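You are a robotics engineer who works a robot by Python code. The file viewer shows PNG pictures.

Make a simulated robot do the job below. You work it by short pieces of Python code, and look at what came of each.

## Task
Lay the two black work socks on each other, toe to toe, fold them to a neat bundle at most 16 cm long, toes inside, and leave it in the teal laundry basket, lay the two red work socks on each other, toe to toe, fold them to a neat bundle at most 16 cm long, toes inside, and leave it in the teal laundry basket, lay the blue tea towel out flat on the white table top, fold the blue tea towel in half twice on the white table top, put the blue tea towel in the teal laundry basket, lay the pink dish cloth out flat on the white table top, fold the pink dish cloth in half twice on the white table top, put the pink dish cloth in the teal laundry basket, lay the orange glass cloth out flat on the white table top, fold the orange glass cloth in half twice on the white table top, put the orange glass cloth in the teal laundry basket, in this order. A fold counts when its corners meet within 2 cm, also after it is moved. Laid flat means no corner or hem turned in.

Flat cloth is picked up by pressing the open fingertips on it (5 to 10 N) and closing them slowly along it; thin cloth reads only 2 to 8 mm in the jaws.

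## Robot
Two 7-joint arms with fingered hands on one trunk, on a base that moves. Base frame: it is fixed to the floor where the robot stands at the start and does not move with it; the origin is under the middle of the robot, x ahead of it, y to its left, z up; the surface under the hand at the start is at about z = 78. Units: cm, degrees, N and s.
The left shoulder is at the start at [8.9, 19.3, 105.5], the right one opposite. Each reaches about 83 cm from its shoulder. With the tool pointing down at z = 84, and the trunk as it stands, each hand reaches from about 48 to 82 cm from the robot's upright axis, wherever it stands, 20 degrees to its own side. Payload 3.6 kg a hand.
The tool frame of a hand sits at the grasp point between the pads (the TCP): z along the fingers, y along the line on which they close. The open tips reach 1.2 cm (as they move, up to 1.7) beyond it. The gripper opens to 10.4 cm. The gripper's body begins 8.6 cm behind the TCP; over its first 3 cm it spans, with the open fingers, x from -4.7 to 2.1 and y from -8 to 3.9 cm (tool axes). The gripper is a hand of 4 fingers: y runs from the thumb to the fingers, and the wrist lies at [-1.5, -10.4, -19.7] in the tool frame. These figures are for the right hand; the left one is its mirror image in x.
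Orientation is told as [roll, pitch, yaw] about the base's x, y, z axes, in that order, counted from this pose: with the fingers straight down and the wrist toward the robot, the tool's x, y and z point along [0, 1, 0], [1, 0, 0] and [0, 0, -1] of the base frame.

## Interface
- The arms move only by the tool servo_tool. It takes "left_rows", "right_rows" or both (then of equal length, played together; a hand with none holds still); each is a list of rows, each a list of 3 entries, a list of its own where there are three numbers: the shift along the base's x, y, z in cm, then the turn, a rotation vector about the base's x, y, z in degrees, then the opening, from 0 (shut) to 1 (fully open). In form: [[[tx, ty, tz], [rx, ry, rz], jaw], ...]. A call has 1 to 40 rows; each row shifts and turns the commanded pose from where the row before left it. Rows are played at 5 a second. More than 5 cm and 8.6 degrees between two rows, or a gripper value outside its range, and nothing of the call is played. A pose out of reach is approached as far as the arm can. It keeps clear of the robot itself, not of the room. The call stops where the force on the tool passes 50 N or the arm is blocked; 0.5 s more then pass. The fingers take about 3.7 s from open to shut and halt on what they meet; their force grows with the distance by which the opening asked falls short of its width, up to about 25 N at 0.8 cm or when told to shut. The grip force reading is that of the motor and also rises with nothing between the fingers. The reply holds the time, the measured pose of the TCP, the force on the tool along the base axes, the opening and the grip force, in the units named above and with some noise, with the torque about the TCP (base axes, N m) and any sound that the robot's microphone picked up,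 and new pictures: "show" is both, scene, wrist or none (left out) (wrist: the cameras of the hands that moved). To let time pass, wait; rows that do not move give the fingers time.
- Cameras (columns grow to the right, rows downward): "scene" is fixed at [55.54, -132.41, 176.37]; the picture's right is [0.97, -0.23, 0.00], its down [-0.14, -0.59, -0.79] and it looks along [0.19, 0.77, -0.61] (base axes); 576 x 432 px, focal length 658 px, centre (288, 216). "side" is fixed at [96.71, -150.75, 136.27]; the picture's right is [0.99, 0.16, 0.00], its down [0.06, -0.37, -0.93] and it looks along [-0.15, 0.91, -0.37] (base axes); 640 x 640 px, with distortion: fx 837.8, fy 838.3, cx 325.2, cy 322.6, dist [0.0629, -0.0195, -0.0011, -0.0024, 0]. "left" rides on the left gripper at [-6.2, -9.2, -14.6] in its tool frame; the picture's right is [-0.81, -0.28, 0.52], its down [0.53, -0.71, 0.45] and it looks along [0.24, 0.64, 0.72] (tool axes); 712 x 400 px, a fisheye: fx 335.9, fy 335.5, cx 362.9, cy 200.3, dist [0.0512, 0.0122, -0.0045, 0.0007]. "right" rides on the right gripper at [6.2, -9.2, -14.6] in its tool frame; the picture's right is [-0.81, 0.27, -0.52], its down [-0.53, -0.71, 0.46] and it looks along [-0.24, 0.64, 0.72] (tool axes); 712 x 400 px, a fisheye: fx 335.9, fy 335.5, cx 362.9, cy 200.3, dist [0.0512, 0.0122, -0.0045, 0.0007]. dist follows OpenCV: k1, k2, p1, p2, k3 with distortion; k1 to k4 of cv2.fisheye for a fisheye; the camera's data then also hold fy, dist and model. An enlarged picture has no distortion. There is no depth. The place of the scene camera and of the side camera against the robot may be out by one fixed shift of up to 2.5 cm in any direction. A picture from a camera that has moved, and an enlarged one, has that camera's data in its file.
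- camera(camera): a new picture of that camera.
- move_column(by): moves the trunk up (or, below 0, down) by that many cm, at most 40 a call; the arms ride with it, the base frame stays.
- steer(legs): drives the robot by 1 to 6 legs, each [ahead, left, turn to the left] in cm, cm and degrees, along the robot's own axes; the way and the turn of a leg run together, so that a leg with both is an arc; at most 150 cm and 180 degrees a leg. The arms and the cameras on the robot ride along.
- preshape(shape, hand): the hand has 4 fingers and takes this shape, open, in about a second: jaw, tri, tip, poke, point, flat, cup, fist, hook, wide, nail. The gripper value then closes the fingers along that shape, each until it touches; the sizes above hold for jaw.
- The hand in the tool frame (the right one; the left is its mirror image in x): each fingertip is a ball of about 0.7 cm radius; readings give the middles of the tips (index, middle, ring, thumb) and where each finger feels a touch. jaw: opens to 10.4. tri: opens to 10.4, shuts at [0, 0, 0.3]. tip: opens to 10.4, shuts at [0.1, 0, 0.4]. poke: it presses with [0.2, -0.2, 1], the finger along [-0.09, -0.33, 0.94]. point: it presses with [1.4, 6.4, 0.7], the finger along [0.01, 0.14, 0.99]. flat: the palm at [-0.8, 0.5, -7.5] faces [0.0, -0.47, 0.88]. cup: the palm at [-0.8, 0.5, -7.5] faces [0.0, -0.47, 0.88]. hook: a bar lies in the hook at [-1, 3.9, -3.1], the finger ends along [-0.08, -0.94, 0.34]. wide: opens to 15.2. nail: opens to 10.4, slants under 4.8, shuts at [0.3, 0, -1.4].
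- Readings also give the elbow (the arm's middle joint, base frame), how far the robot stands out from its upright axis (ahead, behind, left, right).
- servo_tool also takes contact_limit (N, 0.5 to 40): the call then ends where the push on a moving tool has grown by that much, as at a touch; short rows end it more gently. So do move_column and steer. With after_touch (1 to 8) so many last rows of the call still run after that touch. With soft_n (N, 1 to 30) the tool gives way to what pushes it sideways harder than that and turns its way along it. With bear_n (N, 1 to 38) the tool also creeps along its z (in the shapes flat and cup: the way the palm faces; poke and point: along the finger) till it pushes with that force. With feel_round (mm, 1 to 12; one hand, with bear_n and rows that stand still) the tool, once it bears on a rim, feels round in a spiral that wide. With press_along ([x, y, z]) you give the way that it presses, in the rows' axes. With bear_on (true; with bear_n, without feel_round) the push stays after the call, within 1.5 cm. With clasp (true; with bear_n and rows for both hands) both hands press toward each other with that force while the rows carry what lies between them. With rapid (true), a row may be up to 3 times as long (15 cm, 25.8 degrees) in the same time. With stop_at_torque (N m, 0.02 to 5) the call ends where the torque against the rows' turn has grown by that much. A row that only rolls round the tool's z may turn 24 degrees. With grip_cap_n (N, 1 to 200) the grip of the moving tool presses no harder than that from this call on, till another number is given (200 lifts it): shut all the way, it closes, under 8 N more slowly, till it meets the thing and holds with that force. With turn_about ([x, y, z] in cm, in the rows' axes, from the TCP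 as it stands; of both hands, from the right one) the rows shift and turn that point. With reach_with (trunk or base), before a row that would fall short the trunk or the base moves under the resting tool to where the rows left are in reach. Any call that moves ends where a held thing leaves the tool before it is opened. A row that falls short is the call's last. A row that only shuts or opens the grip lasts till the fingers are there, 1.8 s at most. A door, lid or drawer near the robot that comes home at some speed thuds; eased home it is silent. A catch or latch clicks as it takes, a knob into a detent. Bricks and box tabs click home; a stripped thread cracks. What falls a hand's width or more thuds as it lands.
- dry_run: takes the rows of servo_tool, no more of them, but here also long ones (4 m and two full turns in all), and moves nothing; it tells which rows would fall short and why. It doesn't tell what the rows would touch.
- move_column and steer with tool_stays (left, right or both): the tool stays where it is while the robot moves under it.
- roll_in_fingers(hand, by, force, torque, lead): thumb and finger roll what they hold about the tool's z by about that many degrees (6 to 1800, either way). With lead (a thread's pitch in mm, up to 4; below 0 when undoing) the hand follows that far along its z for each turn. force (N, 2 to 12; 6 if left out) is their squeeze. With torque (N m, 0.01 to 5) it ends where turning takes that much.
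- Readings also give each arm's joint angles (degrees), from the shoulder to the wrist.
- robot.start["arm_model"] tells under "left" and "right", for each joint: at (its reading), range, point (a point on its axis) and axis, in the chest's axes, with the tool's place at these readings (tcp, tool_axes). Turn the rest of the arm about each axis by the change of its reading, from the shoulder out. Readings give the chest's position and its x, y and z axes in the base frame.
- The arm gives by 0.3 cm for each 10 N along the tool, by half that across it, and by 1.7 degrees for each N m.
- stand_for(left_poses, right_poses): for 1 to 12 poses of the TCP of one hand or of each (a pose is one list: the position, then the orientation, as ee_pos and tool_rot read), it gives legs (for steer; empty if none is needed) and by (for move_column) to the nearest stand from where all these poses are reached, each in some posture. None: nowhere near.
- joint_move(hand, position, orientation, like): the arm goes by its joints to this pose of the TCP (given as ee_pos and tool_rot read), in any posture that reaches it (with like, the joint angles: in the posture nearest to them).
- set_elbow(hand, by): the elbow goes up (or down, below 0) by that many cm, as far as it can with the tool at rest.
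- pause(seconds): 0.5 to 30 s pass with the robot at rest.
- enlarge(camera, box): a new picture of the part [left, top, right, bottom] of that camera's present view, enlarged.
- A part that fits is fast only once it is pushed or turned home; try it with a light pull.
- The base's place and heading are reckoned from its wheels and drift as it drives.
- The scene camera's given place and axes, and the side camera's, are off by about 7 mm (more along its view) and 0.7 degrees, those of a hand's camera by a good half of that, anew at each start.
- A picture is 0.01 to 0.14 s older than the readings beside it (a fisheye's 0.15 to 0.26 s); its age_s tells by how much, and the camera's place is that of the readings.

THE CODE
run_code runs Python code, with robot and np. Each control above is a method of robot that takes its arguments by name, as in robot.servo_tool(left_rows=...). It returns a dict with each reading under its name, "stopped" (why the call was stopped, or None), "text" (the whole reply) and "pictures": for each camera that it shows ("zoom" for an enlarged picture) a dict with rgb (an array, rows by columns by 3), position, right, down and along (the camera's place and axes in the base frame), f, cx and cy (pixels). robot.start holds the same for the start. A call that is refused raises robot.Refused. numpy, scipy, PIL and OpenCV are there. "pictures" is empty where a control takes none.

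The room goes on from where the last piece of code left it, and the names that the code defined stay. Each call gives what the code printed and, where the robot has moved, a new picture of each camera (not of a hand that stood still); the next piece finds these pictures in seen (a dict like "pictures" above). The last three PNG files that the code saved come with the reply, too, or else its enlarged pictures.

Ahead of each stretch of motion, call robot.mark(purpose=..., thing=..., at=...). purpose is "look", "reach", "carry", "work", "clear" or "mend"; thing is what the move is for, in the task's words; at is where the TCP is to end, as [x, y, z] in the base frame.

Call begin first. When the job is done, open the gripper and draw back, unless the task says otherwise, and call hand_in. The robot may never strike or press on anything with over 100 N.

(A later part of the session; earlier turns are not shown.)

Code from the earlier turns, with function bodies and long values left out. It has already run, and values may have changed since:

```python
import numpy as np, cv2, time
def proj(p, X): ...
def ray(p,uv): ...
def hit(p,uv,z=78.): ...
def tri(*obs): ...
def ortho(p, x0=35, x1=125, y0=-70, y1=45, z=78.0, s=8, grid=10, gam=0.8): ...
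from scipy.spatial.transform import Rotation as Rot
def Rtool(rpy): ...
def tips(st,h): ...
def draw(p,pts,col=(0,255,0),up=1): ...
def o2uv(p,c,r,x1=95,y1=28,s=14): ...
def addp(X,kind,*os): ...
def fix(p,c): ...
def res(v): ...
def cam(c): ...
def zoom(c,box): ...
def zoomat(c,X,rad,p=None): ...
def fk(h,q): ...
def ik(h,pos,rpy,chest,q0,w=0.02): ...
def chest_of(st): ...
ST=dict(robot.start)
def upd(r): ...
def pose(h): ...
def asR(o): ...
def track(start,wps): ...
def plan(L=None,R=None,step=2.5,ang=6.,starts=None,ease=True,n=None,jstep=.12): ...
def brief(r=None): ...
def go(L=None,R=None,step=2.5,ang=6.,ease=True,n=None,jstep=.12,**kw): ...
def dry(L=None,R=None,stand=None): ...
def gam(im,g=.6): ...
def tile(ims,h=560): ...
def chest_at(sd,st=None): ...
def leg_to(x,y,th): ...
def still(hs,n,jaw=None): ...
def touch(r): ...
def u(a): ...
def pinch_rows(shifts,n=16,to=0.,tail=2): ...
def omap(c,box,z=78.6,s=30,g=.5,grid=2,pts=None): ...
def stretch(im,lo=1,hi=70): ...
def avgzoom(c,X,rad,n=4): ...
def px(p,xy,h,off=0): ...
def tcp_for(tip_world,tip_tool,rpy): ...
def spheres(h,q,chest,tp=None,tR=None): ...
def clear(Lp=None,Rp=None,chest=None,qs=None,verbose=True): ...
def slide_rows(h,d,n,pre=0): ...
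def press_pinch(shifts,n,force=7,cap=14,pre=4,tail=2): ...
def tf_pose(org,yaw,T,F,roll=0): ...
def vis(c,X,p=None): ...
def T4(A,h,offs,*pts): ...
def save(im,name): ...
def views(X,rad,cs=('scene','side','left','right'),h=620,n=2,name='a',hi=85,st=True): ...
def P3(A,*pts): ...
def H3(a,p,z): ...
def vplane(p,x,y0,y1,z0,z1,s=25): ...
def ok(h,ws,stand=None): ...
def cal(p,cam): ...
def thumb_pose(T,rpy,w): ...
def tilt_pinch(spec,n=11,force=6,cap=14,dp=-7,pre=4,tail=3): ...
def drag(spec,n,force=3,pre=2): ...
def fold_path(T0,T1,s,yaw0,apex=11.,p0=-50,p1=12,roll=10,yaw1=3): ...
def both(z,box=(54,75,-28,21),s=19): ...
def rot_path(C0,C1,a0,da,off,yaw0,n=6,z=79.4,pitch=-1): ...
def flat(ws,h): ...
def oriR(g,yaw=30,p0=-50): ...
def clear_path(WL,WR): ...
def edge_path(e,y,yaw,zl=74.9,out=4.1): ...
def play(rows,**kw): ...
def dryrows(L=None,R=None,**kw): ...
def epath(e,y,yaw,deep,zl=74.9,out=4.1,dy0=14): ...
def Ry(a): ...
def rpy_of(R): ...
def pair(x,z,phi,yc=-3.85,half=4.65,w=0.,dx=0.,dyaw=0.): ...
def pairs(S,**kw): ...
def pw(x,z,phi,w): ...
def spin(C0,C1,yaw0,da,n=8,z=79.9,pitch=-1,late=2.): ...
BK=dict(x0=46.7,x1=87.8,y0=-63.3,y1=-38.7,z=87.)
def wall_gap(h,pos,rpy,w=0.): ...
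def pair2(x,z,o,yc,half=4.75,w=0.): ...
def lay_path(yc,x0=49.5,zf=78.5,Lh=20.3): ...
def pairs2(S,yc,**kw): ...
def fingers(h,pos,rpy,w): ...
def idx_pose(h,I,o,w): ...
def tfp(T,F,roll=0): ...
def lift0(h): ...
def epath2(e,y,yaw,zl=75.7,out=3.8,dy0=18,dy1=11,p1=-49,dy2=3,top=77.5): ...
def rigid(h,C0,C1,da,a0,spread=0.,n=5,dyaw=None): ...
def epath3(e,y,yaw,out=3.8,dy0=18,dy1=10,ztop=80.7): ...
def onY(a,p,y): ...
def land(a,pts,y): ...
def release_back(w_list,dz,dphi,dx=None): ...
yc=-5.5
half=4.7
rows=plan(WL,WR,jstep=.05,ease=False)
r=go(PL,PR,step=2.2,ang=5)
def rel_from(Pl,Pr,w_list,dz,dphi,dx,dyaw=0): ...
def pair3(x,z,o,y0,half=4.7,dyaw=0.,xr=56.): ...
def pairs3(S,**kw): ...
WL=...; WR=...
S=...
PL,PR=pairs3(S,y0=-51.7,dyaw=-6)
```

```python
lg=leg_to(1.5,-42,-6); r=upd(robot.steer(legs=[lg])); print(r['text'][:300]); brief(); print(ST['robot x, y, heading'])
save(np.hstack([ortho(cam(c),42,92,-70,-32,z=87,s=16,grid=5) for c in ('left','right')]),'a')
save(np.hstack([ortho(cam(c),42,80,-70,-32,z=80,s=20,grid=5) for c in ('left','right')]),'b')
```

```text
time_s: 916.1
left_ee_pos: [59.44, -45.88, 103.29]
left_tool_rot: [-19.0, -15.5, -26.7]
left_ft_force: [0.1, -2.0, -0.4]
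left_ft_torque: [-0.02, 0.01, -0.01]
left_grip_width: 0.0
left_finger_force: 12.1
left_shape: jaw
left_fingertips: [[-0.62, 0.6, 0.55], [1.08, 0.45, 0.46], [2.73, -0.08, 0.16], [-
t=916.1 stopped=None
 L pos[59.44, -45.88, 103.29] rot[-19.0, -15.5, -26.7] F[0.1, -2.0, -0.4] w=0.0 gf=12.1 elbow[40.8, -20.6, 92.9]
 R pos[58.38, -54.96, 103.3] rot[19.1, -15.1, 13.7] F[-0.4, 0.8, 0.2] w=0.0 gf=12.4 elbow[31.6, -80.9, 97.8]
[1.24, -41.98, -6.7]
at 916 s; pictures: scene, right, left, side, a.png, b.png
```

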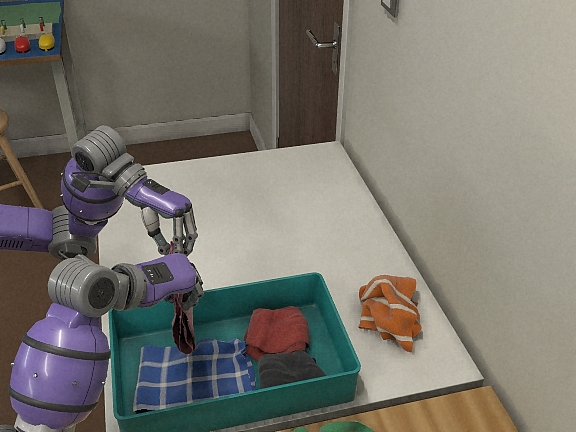

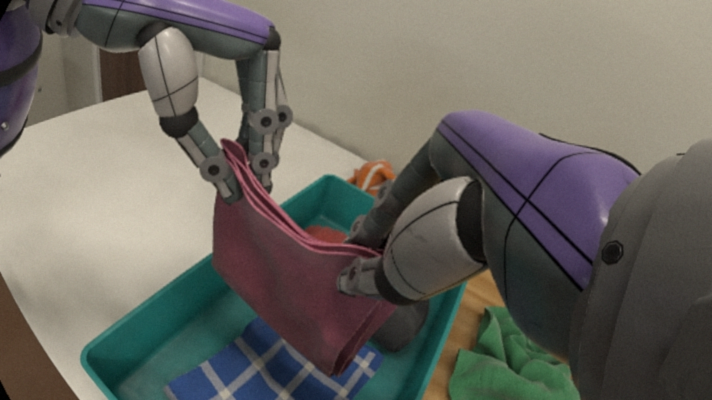

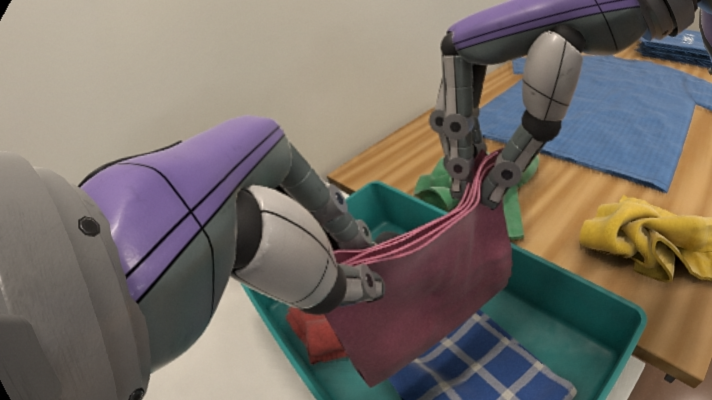

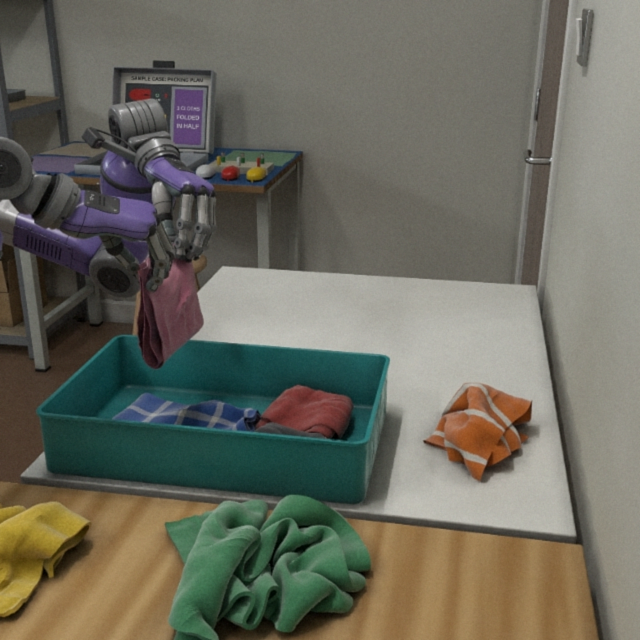

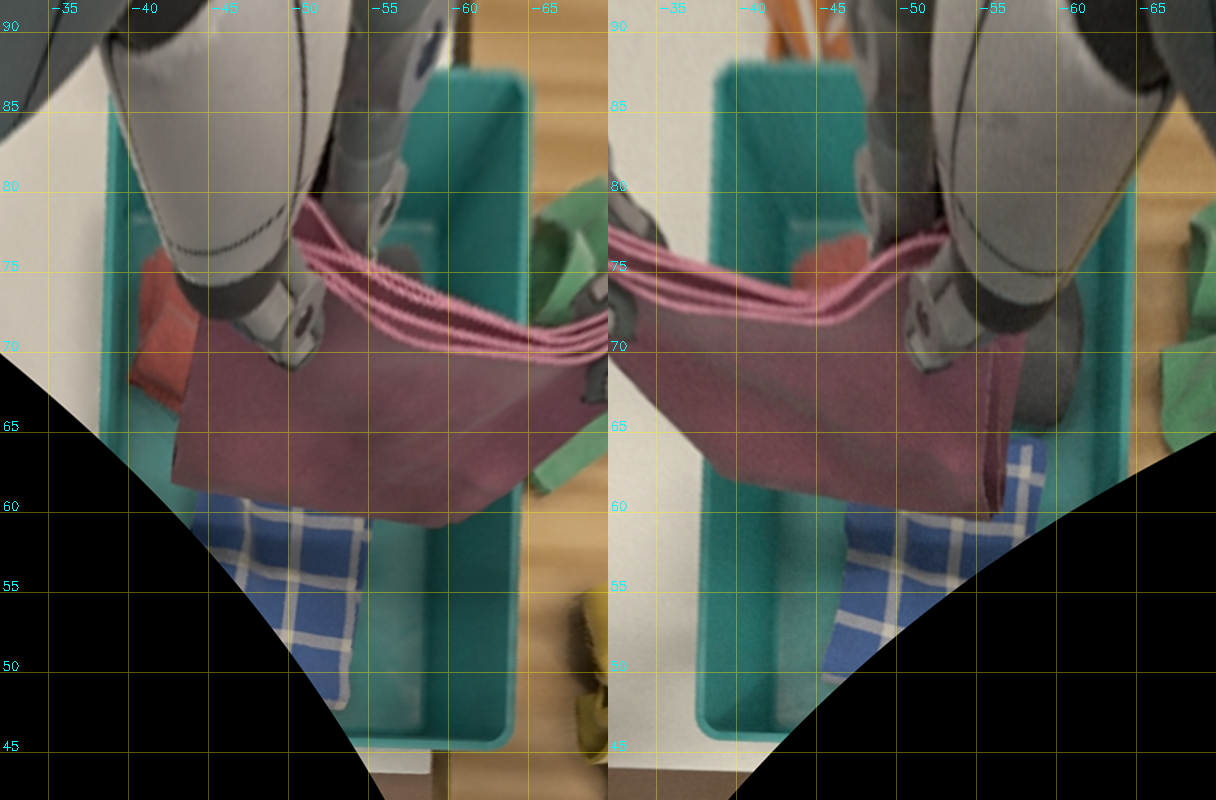

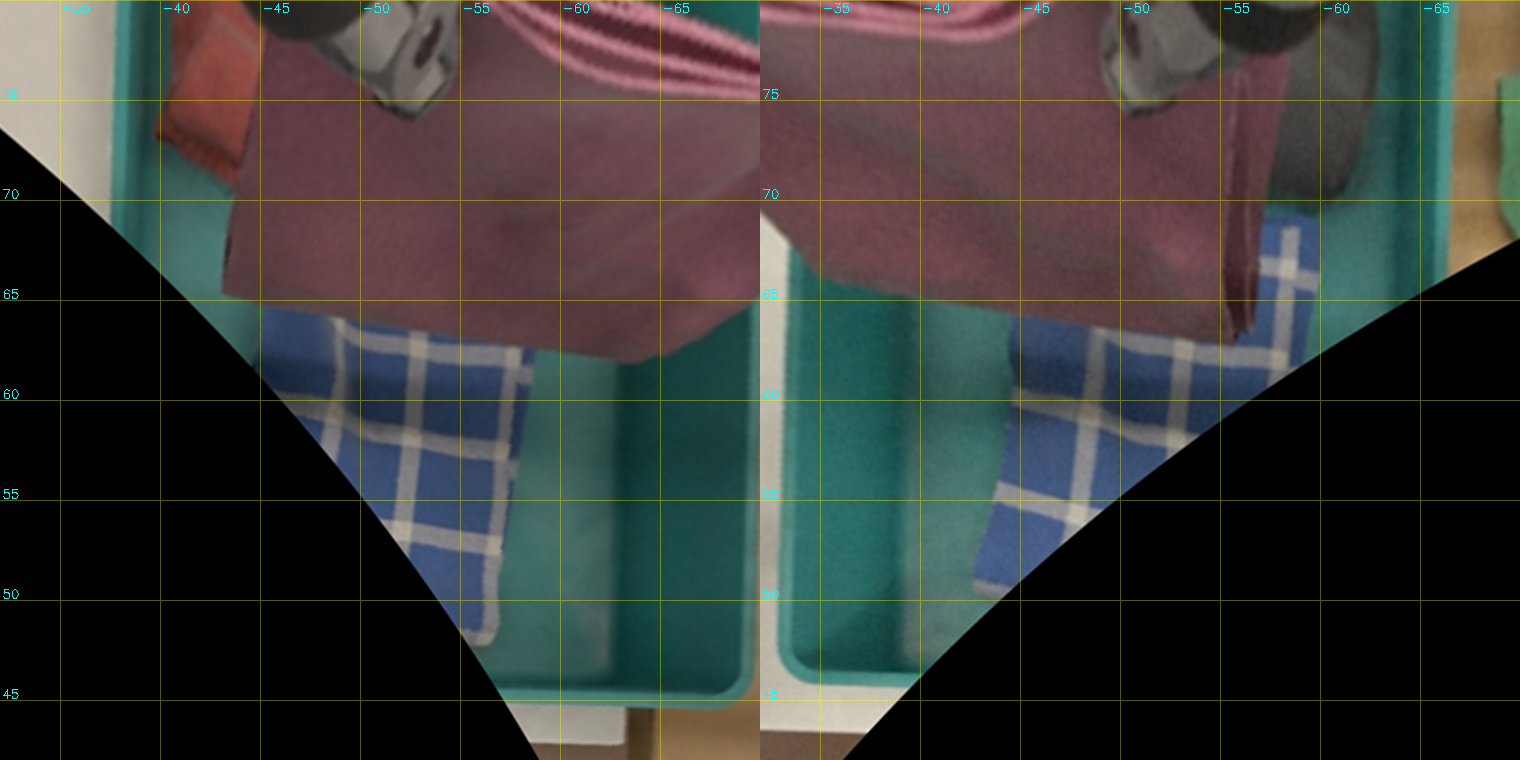

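```python
A=views([60,-51,96],9,cs=('scene','side'),name='a',h=600,n=1,st=False)
S=[(63.5,99.5,[16,-14,20]),(65.3,93.6,[13,-13,20]),(63.3,90.9,[11,-14,20]),(60.2,87.3,[10,-16,20]),(58.0,84.4,[9,-19,20]),(56.9,83.0,[9,-20,20])]
PL,PR=pairs3(S,y0=-50.9,dyaw=-7,half=4.65)
t=dryrows(PL,PR,step=1.6,ang=5); print(t); clear_path(PL,PR)
print([wall_gap('left',w[0],w[1]) for w in PL],[wall_gap('right',w[0],w[1]) for w in PR])
if 'every' in t:
    r=go(PL[:2],PR[:2],step=2.0,ang=5)
    B=views([66,-52,85],10,cs=('scene','side'),name='b',h=700,n=1,st=False)
    save(np.hstack([ortho(cam(c),46,80,-66,-36,z=80.5,s=22,grid=5) for c in ('left','right')]),'c')
```

```text
N=18 every row is in reach
(3.7, 'fingers', 'fingers') (2.8, 'fingers', 'fingers') (2.8, 'fingers', 'fingers') (4.0, 'fingers', 'fingers') (3.4, 'fingers', 'fingers') (4.3, 'fingers', 'fingers') 
[(13.2, 'ringtip', 'y1'), (8.6, 'ringtip', 'y1'), (6.9, 'ringtip', 'y1'), (5.2, 'thumbbase', 'y1'), (3.0, 'thumbbase', 'y1'), (2.1, 'palm', 'y1')] [(12.3, 'ringtip', 'y0'), (6.9, 'ringtip', 'y0'), (5.1, 'ringtip', 'y0'), (4.0, 'ringtip', 'y0'), (3.6, 'ringpip', 'y0'), (2.6, 'palm', 'y0')]
t=918.4 stopped=None
 L pos[66.46, -47.54, 94.04] rot[-13.2, -13.3, -27.2] F[-0.1, -1.7, -0.4] w=0.0 gf=11.4 elbow[40.0, -20.5, 91.4]
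 R pos[65.28, -56.31, 94.03] rot[13.3, -13.1, 12.8] F[0.0, 1.1, 0.7] w=0.0 gf=11.9 elbow[31.9, -79.0, 94.9]
at 919 s; pictures: scene, right, left, side, a.png, b.png, c.png
```

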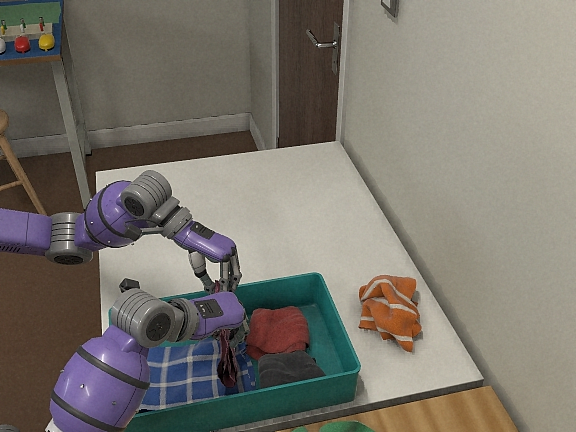

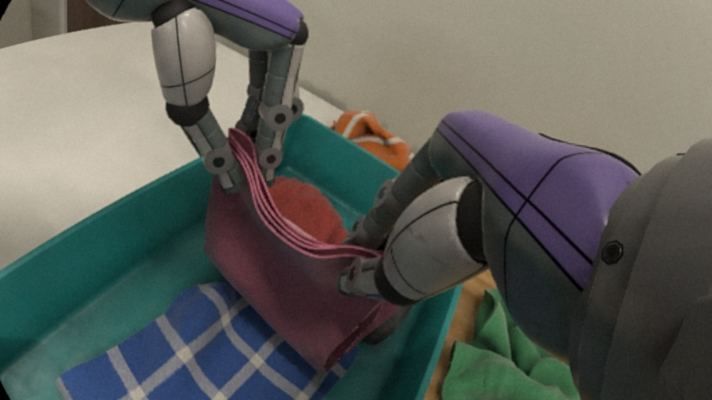

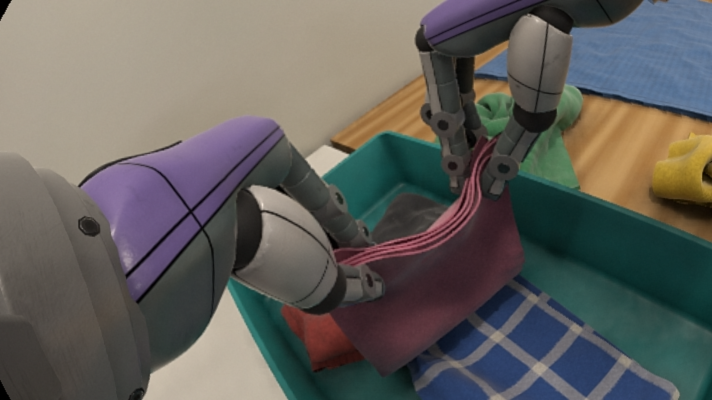

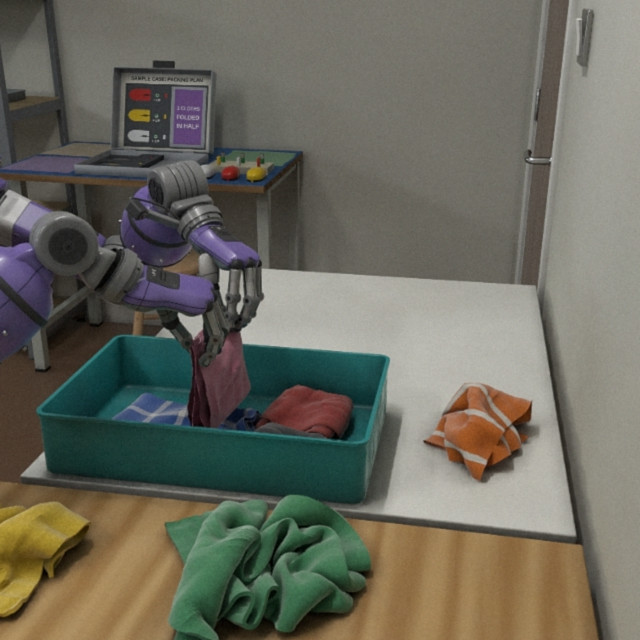

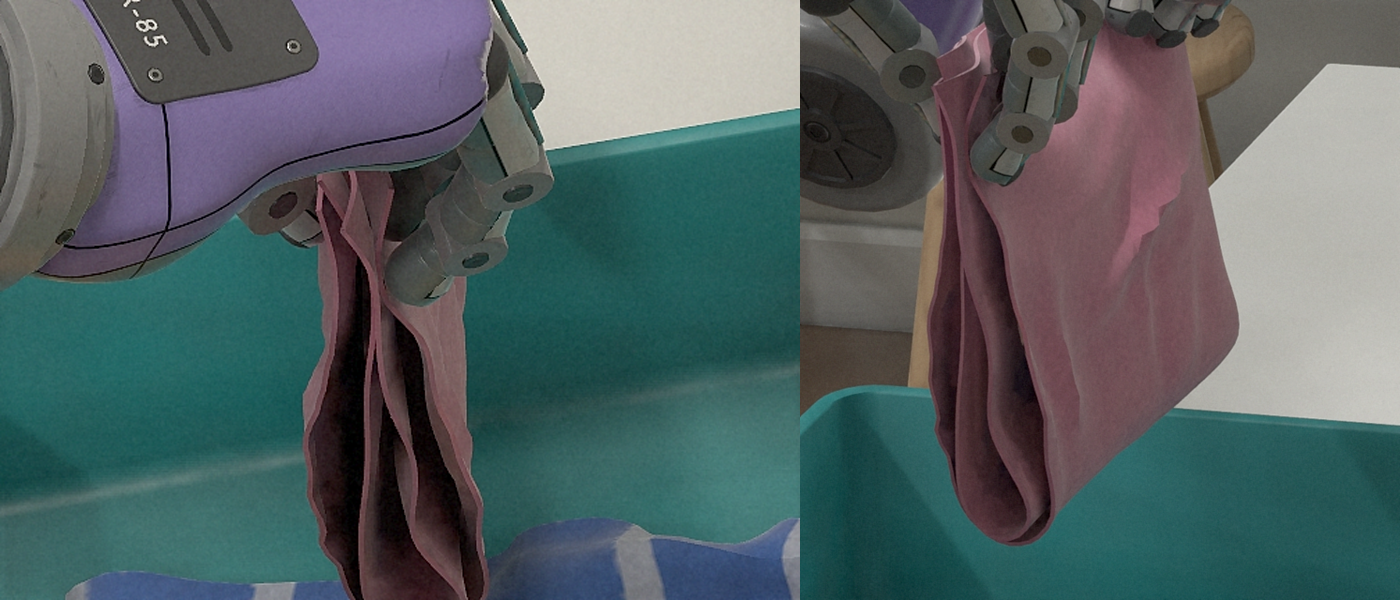

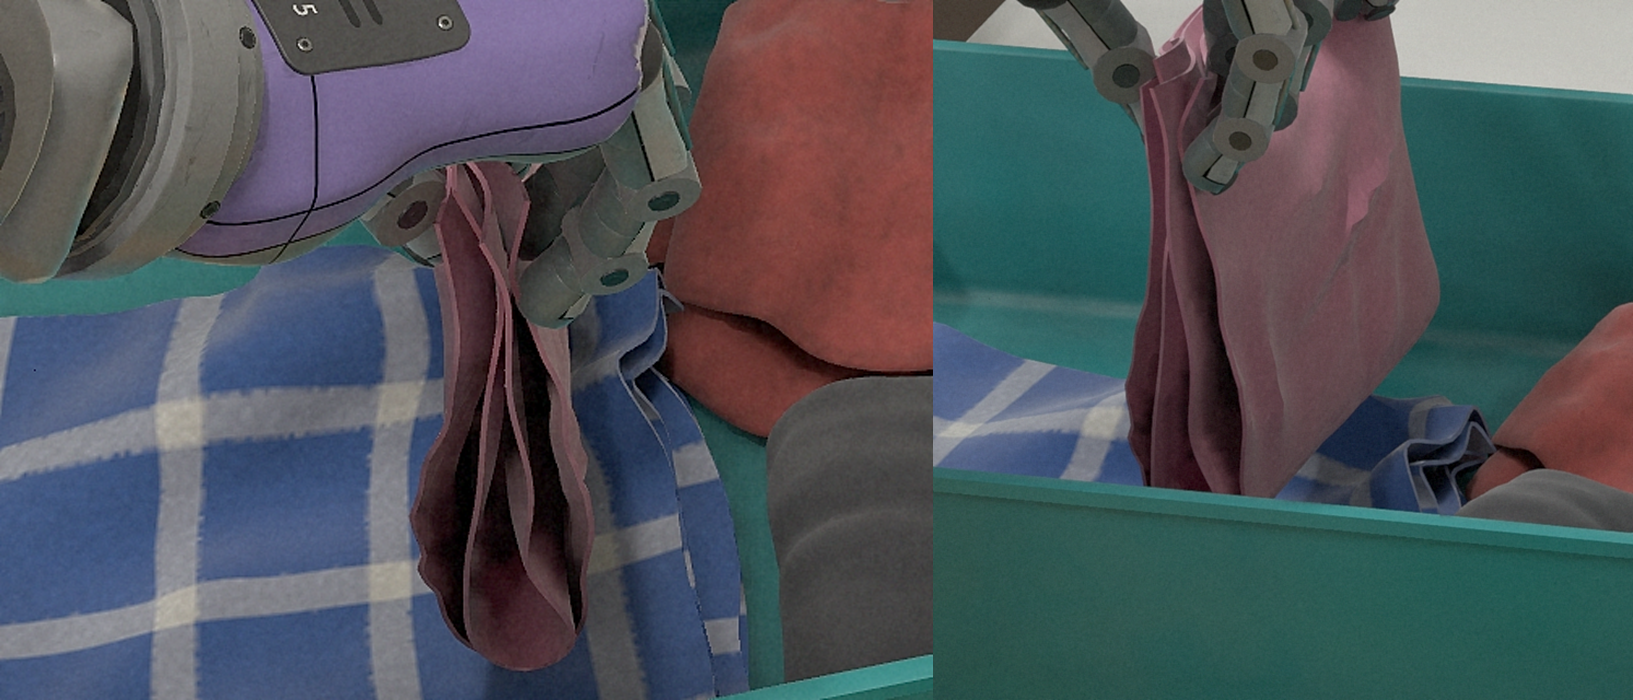

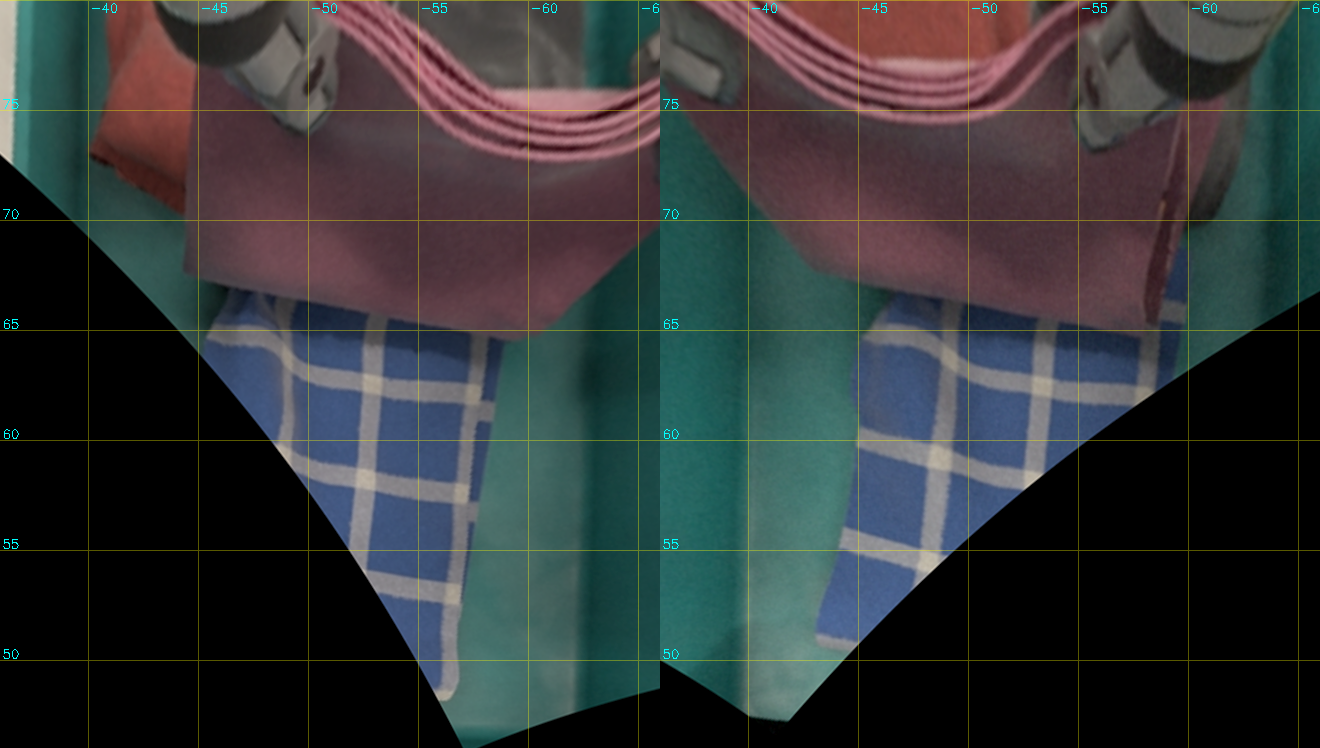

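```python
S=[(66.0,92.4,[12,-13,20]),(64.3,90.2,[11,-14,20]),(61.0,86.8,[10,-16,20]),(58.4,83.8,[9,-19,20]),(56.9,82.2,[9,-21,20])]
PL,PR=pairs3(S,y0=-50.9,dyaw=-7,half=4.65)
t=dryrows(PL,PR,step=1.3,ang=5); print(t)
print([wall_gap('left',w[0],w[1]) for w in PL][-1],[wall_gap('right',w[0],w[1]) for w in PR][-1])
if 'every' in t:
    r=go(PL,PR,step=1.3,ang=5,contact_limit=6); touch(r)
    B=views([62,-53,81],10,cs=('scene','side'),name='a',h=700,n=2,st=False)
    C=views([56,-57,82],5,cs=('scene','left','right'),name='b',h=560,n=2,st=False)
```

```text
N=14 every row is in reach
(1.3, 'palm', 'y1') (1.9, 'flange', 'x0')
t=925.3 stopped=None
 L pos[57.9, -46.65, 82.76] rot[-8.9, -20.7, -26.5] F[0.2, -3.0, -0.3] w=0.0 gf=11.6 elbow[30.6, -15.5, 81.5]
 R pos[56.92, -55.55, 82.76] rot[8.7, -21.0, 13.1] F[-0.3, 2.6, 1.3] w=0.0 gf=12.4 elbow[22.3, -82.9, 87.4]
   left_fingertips: [[-0.62, 0.6, 0.55], [1.02, 0.49, 0.53], [2.73, -0.08, 0.16], [-0.05, -1.13, 0.41]]
   right_fingertips: [[0.57, 0.64, 0.53], [-1.05, 0.46, 0.56], [-2.8, 0.08, 0.03], [-0.05, -0.97, 0.36]]
at 925 s; pictures: scene, right, left, side, a.png, b.png
```

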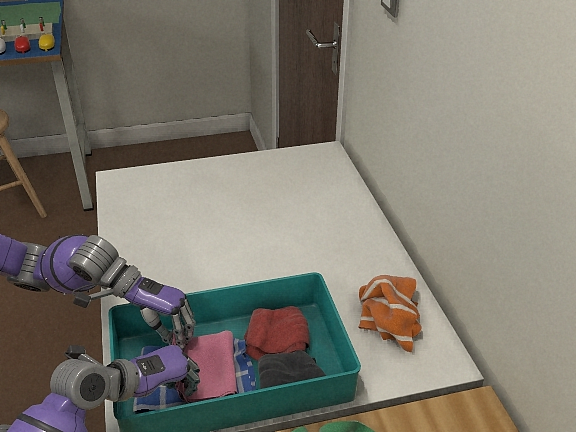

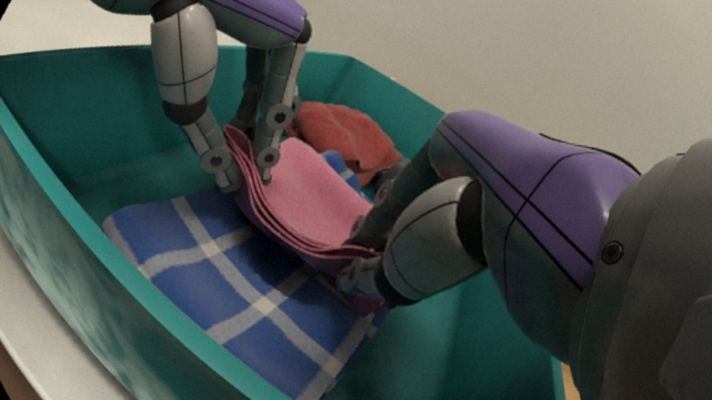

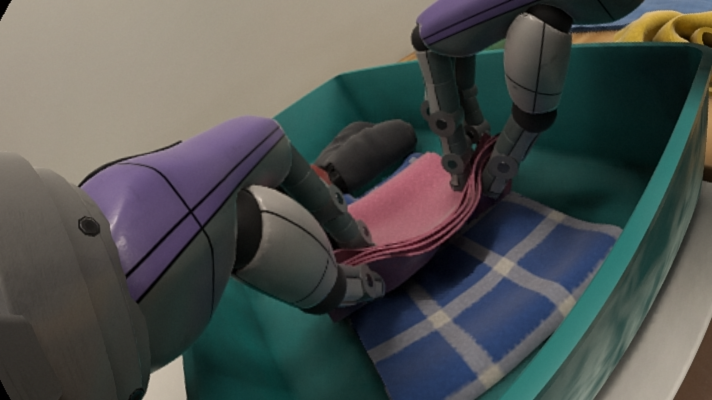

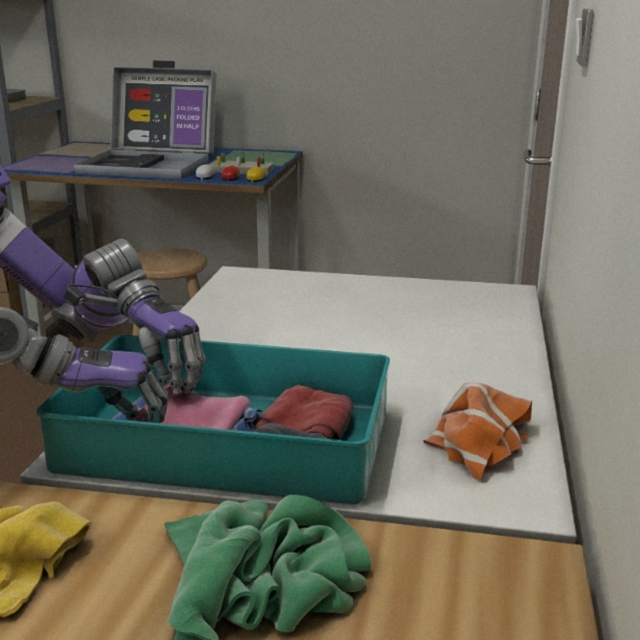

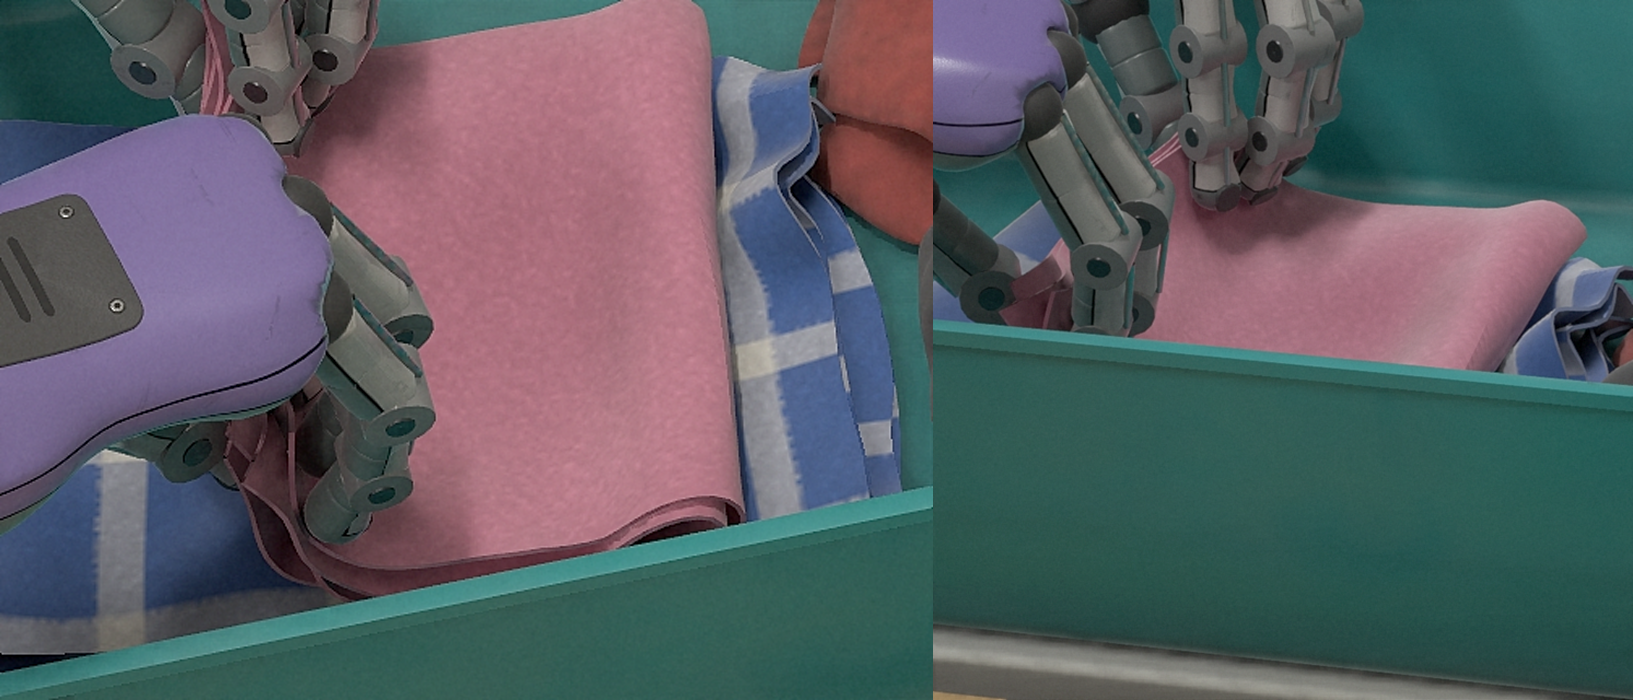

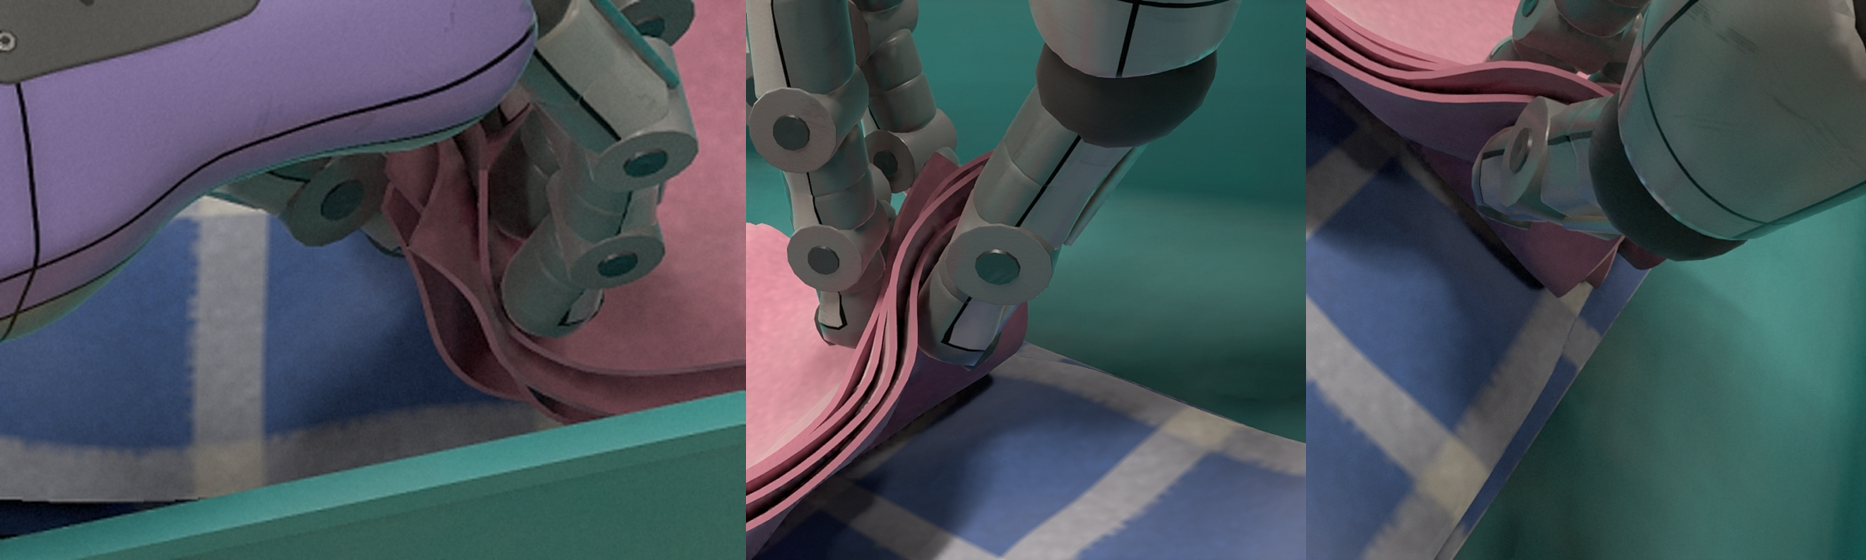

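```python
BK['x0']=46.4
PL,PR=pairs3([(55.9,82.1,[9,-21,20])],y0=-50.9,dyaw=-7,half=4.45)
WL,WR=rel_from(PL[0],PR[0],[1.5,3.0,4.2],[.4,1.2,2.6],[4,10,17],[0,.1,.3],-7)
print([wall_gap('left',w[0],w[1],w[2]*10.45) for w in PL+WL],[wall_gap('right',w[0],w[1],w[2]*10.45) for w in PR+WR])
for w in WR: print(fingers('right',w[0],w[1],w[2]*10.45)[[0,2,3]].tolist())
r=go(PL,PR,step=.4,contact_limit=5); touch(r)
B=views([62,-53,81],10,cs=('scene','side'),name='a',h=700,n=2,st=False)
C=views([55.5,-57,82],5,cs=('scene','left','right'),name='b',h=560,n=2,st=False)
```

```text
[(1.2, 'palm', 'y1'), (1.5, 'palm', 'y1'), (1.8, 'thumbbase', 'y1'), (2.8, 'thumbbase', 'y1')] [(1.8, 'flange', 'x0'), (1.0, 'thumbbase', 'x0'), (1.0, 'thumbbase', 'x0'), (2.4, 'thumbbase', 'x0')]
[[56.3, -54.5, 82.9], [57.2, -57.7, 82.7], [53.7, -55.7, 82.0]]
[[56.4, -54.5, 83.7], [57.3, -57.7, 83.4], [52.2, -56.0, 82.8]]
[[56.6, -54.5, 85.1], [57.4, -57.7, 84.7], [51.2, -56.2, 84.6]]
t=926.8 stopped=None
 L pos[57.07, -46.69, 82.62] rot[-8.9, -21.2, -27.0] F[0.3, -0.6, -0.2] w=0.0 gf=12.6 elbow[30.0, -15.3, 81.2]
 R pos[55.97, -55.31, 82.63] rot[8.6, -21.0, 13.1] F[-0.4, -0.2, 0.8] w=0.0 gf=12.2 elbow[21.8, -83.0, 87.1]
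   left_fingertips: [[-0.62, 0.6, 0.55], [1.02, 0.49, 0.53], [2.73, -0.08, 0.16], [-0.05, -1.13, 0.41]]
   right_fingertips: [[0.57, 0.64, 0.53], [-1.05, 0.46, 0.56], [-2.8, 0.08, 0.03], [-0.05, -0.97, 0.36]]
at 927 s; pictures: scene, right, left, side, a.png, b.png
```

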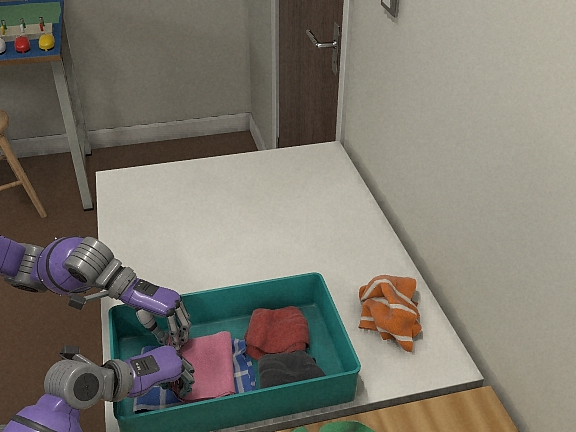

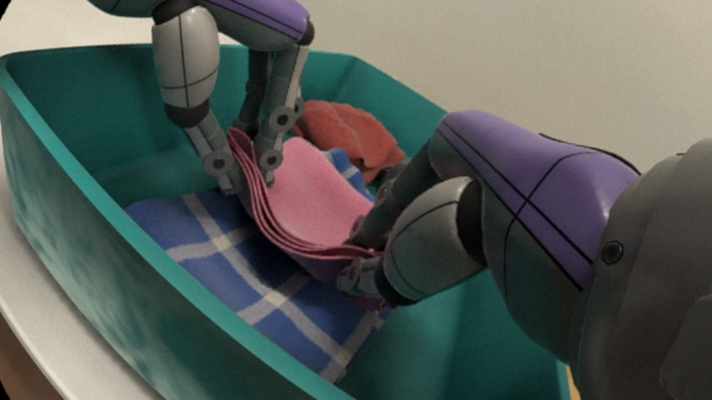

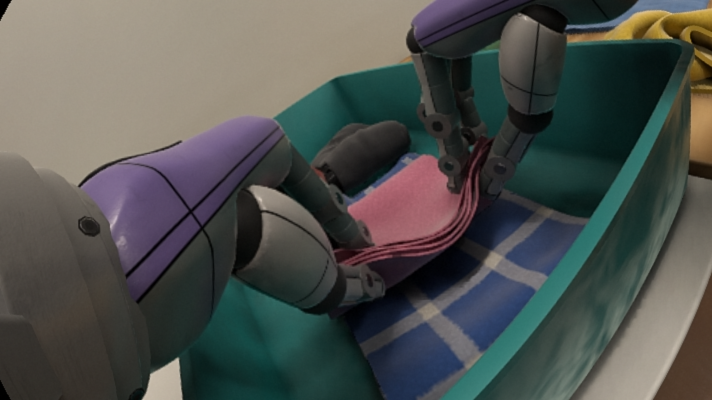

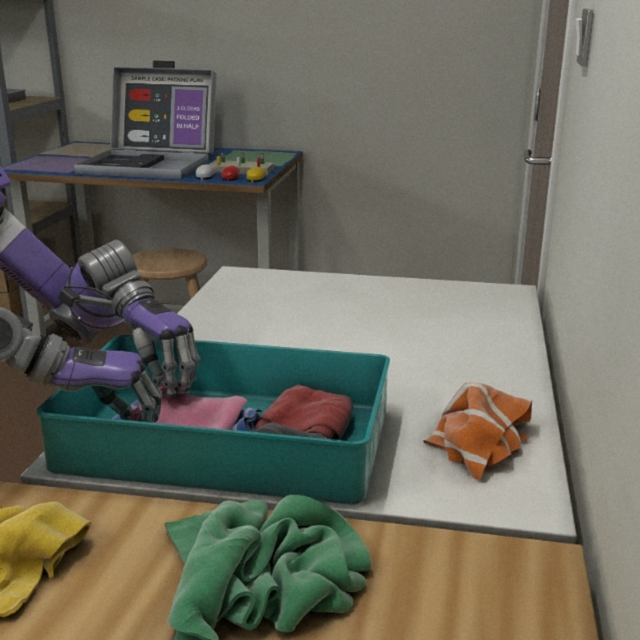

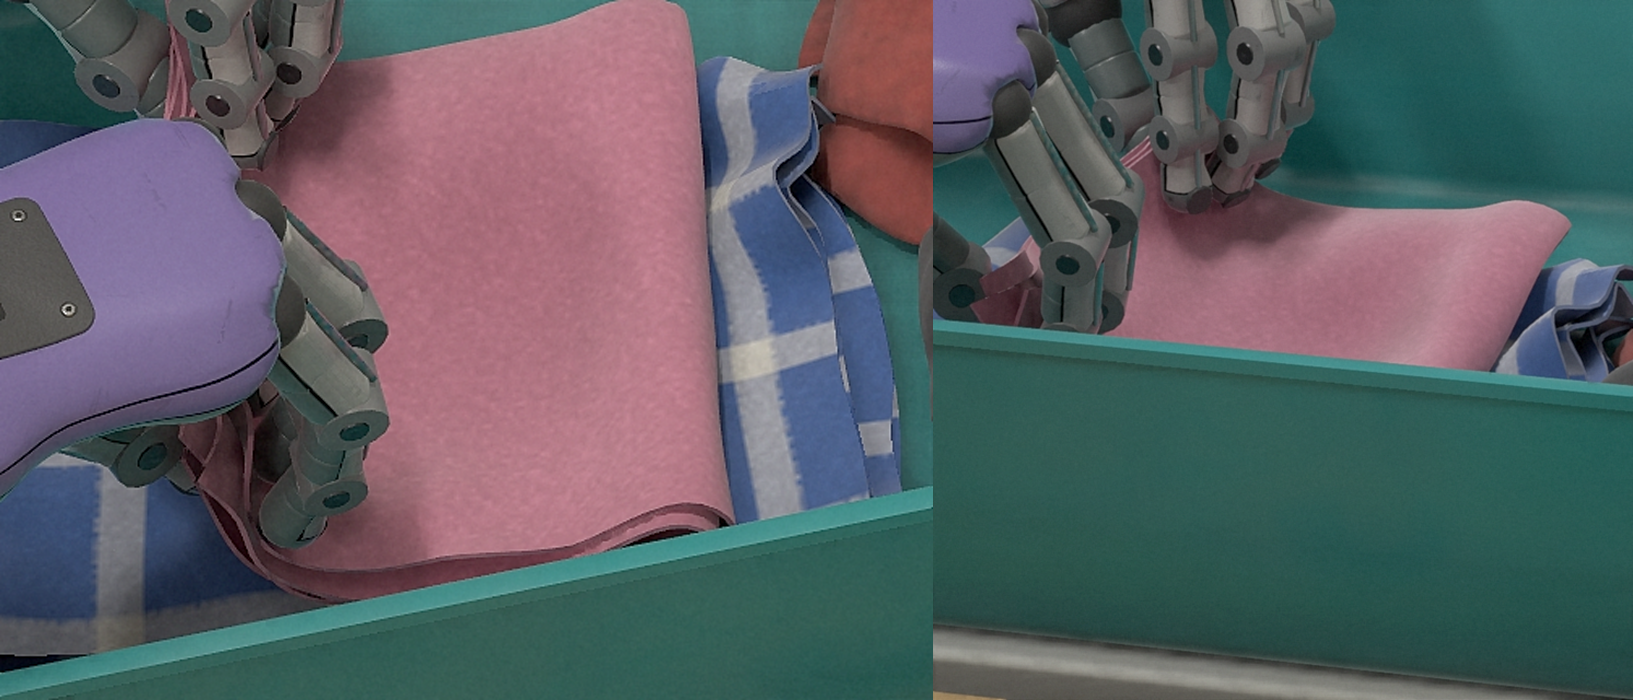

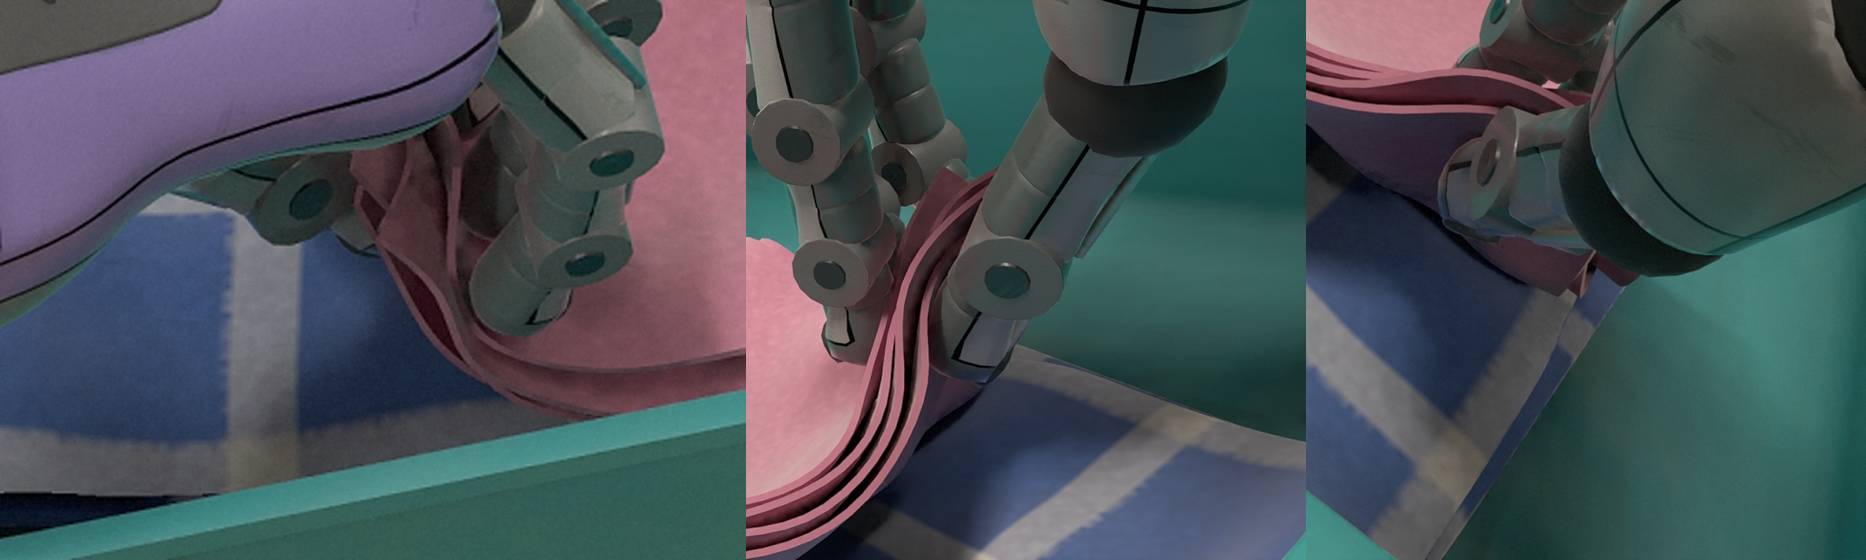

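```python
PL,PR=pairs3([(55.6,82.05,[9,-21,20])],y0=-50.9,dyaw=-7,half=4.45)
WL,WR=rel_from(PL[0],PR[0],[1.5,3.0,4.2],[.3,1.1,2.4],[4,11,18],[0,.1,.3],-7)
print([wall_gap('left',w[0],w[1],w[2]*10.45) for w in PL+WL],[wall_gap('right',w[0],w[1],w[2]*10.45) for w in PR+WR])
t=dryrows(PL+WL,PR+WR,step=.7,jstep=.06); print(t)
if 'every' in t:
    robot.mark(purpose='clear',thing='pink dish cloth',at=list(map(float,WR[-1][0])))
    r=go(PL+WL,PR+WR,step=.7,jstep=.06); touch(r)
    B=views([60,-53,81],10,cs=('scene','side'),name='a',h=700,n=2,st=False)
    C=views([53.5,-57,81],4,cs=('scene','left','right'),name='b',h=560,n=2,st=False)
    D=views([55,-45,81],4,cs=('scene','left','right'),name='c',h=560,n=2,st=False)
```

```text
[(1.2, 'palm', 'y1'), (1.3, 'palm', 'y1'), (1.8, 'thumbbase', 'y1'), (2.7, 'thumbbase', 'y1')] [(1.6, 'thumbbase', 'x0'), (0.7, 'thumbbase', 'x0'), (0.8, 'thumbbase', 'x0'), (2.2, 'thumbbase', 'x0')]
N=10 every row is in reach
t=929.2 stopped=None
 L pos[54.96, -45.64, 84.85] rot[-15.1, -3.9, -26.0] F[0.1, -0.1, -0.4] w=4.0 gf=0.0 elbow[34.1, -16.8, 84.2]
 R pos[53.69, -55.72, 84.95] rot[15.4, -3.8, 11.6] F[0.4, -0.4, 0.1] w=4.14 gf=0.0 elbow[25.1, -82.9, 90.1]
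   left_fingertips: [[-0.53, 2.72, 0.43], [1.12, 2.79, 0.38], [2.66, 2.98, 0.11], [0.15, -2.84, 0.27]]
   right_fingertips: [[0.62, 2.79, 0.38], [-1.06, 2.84, 0.35], [-2.67, 2.83, 0.08], [-0.05, -2.86, 0.3]]
at 929 s; pictures: scene, right, left, side, a.png, b.png, c.png
```

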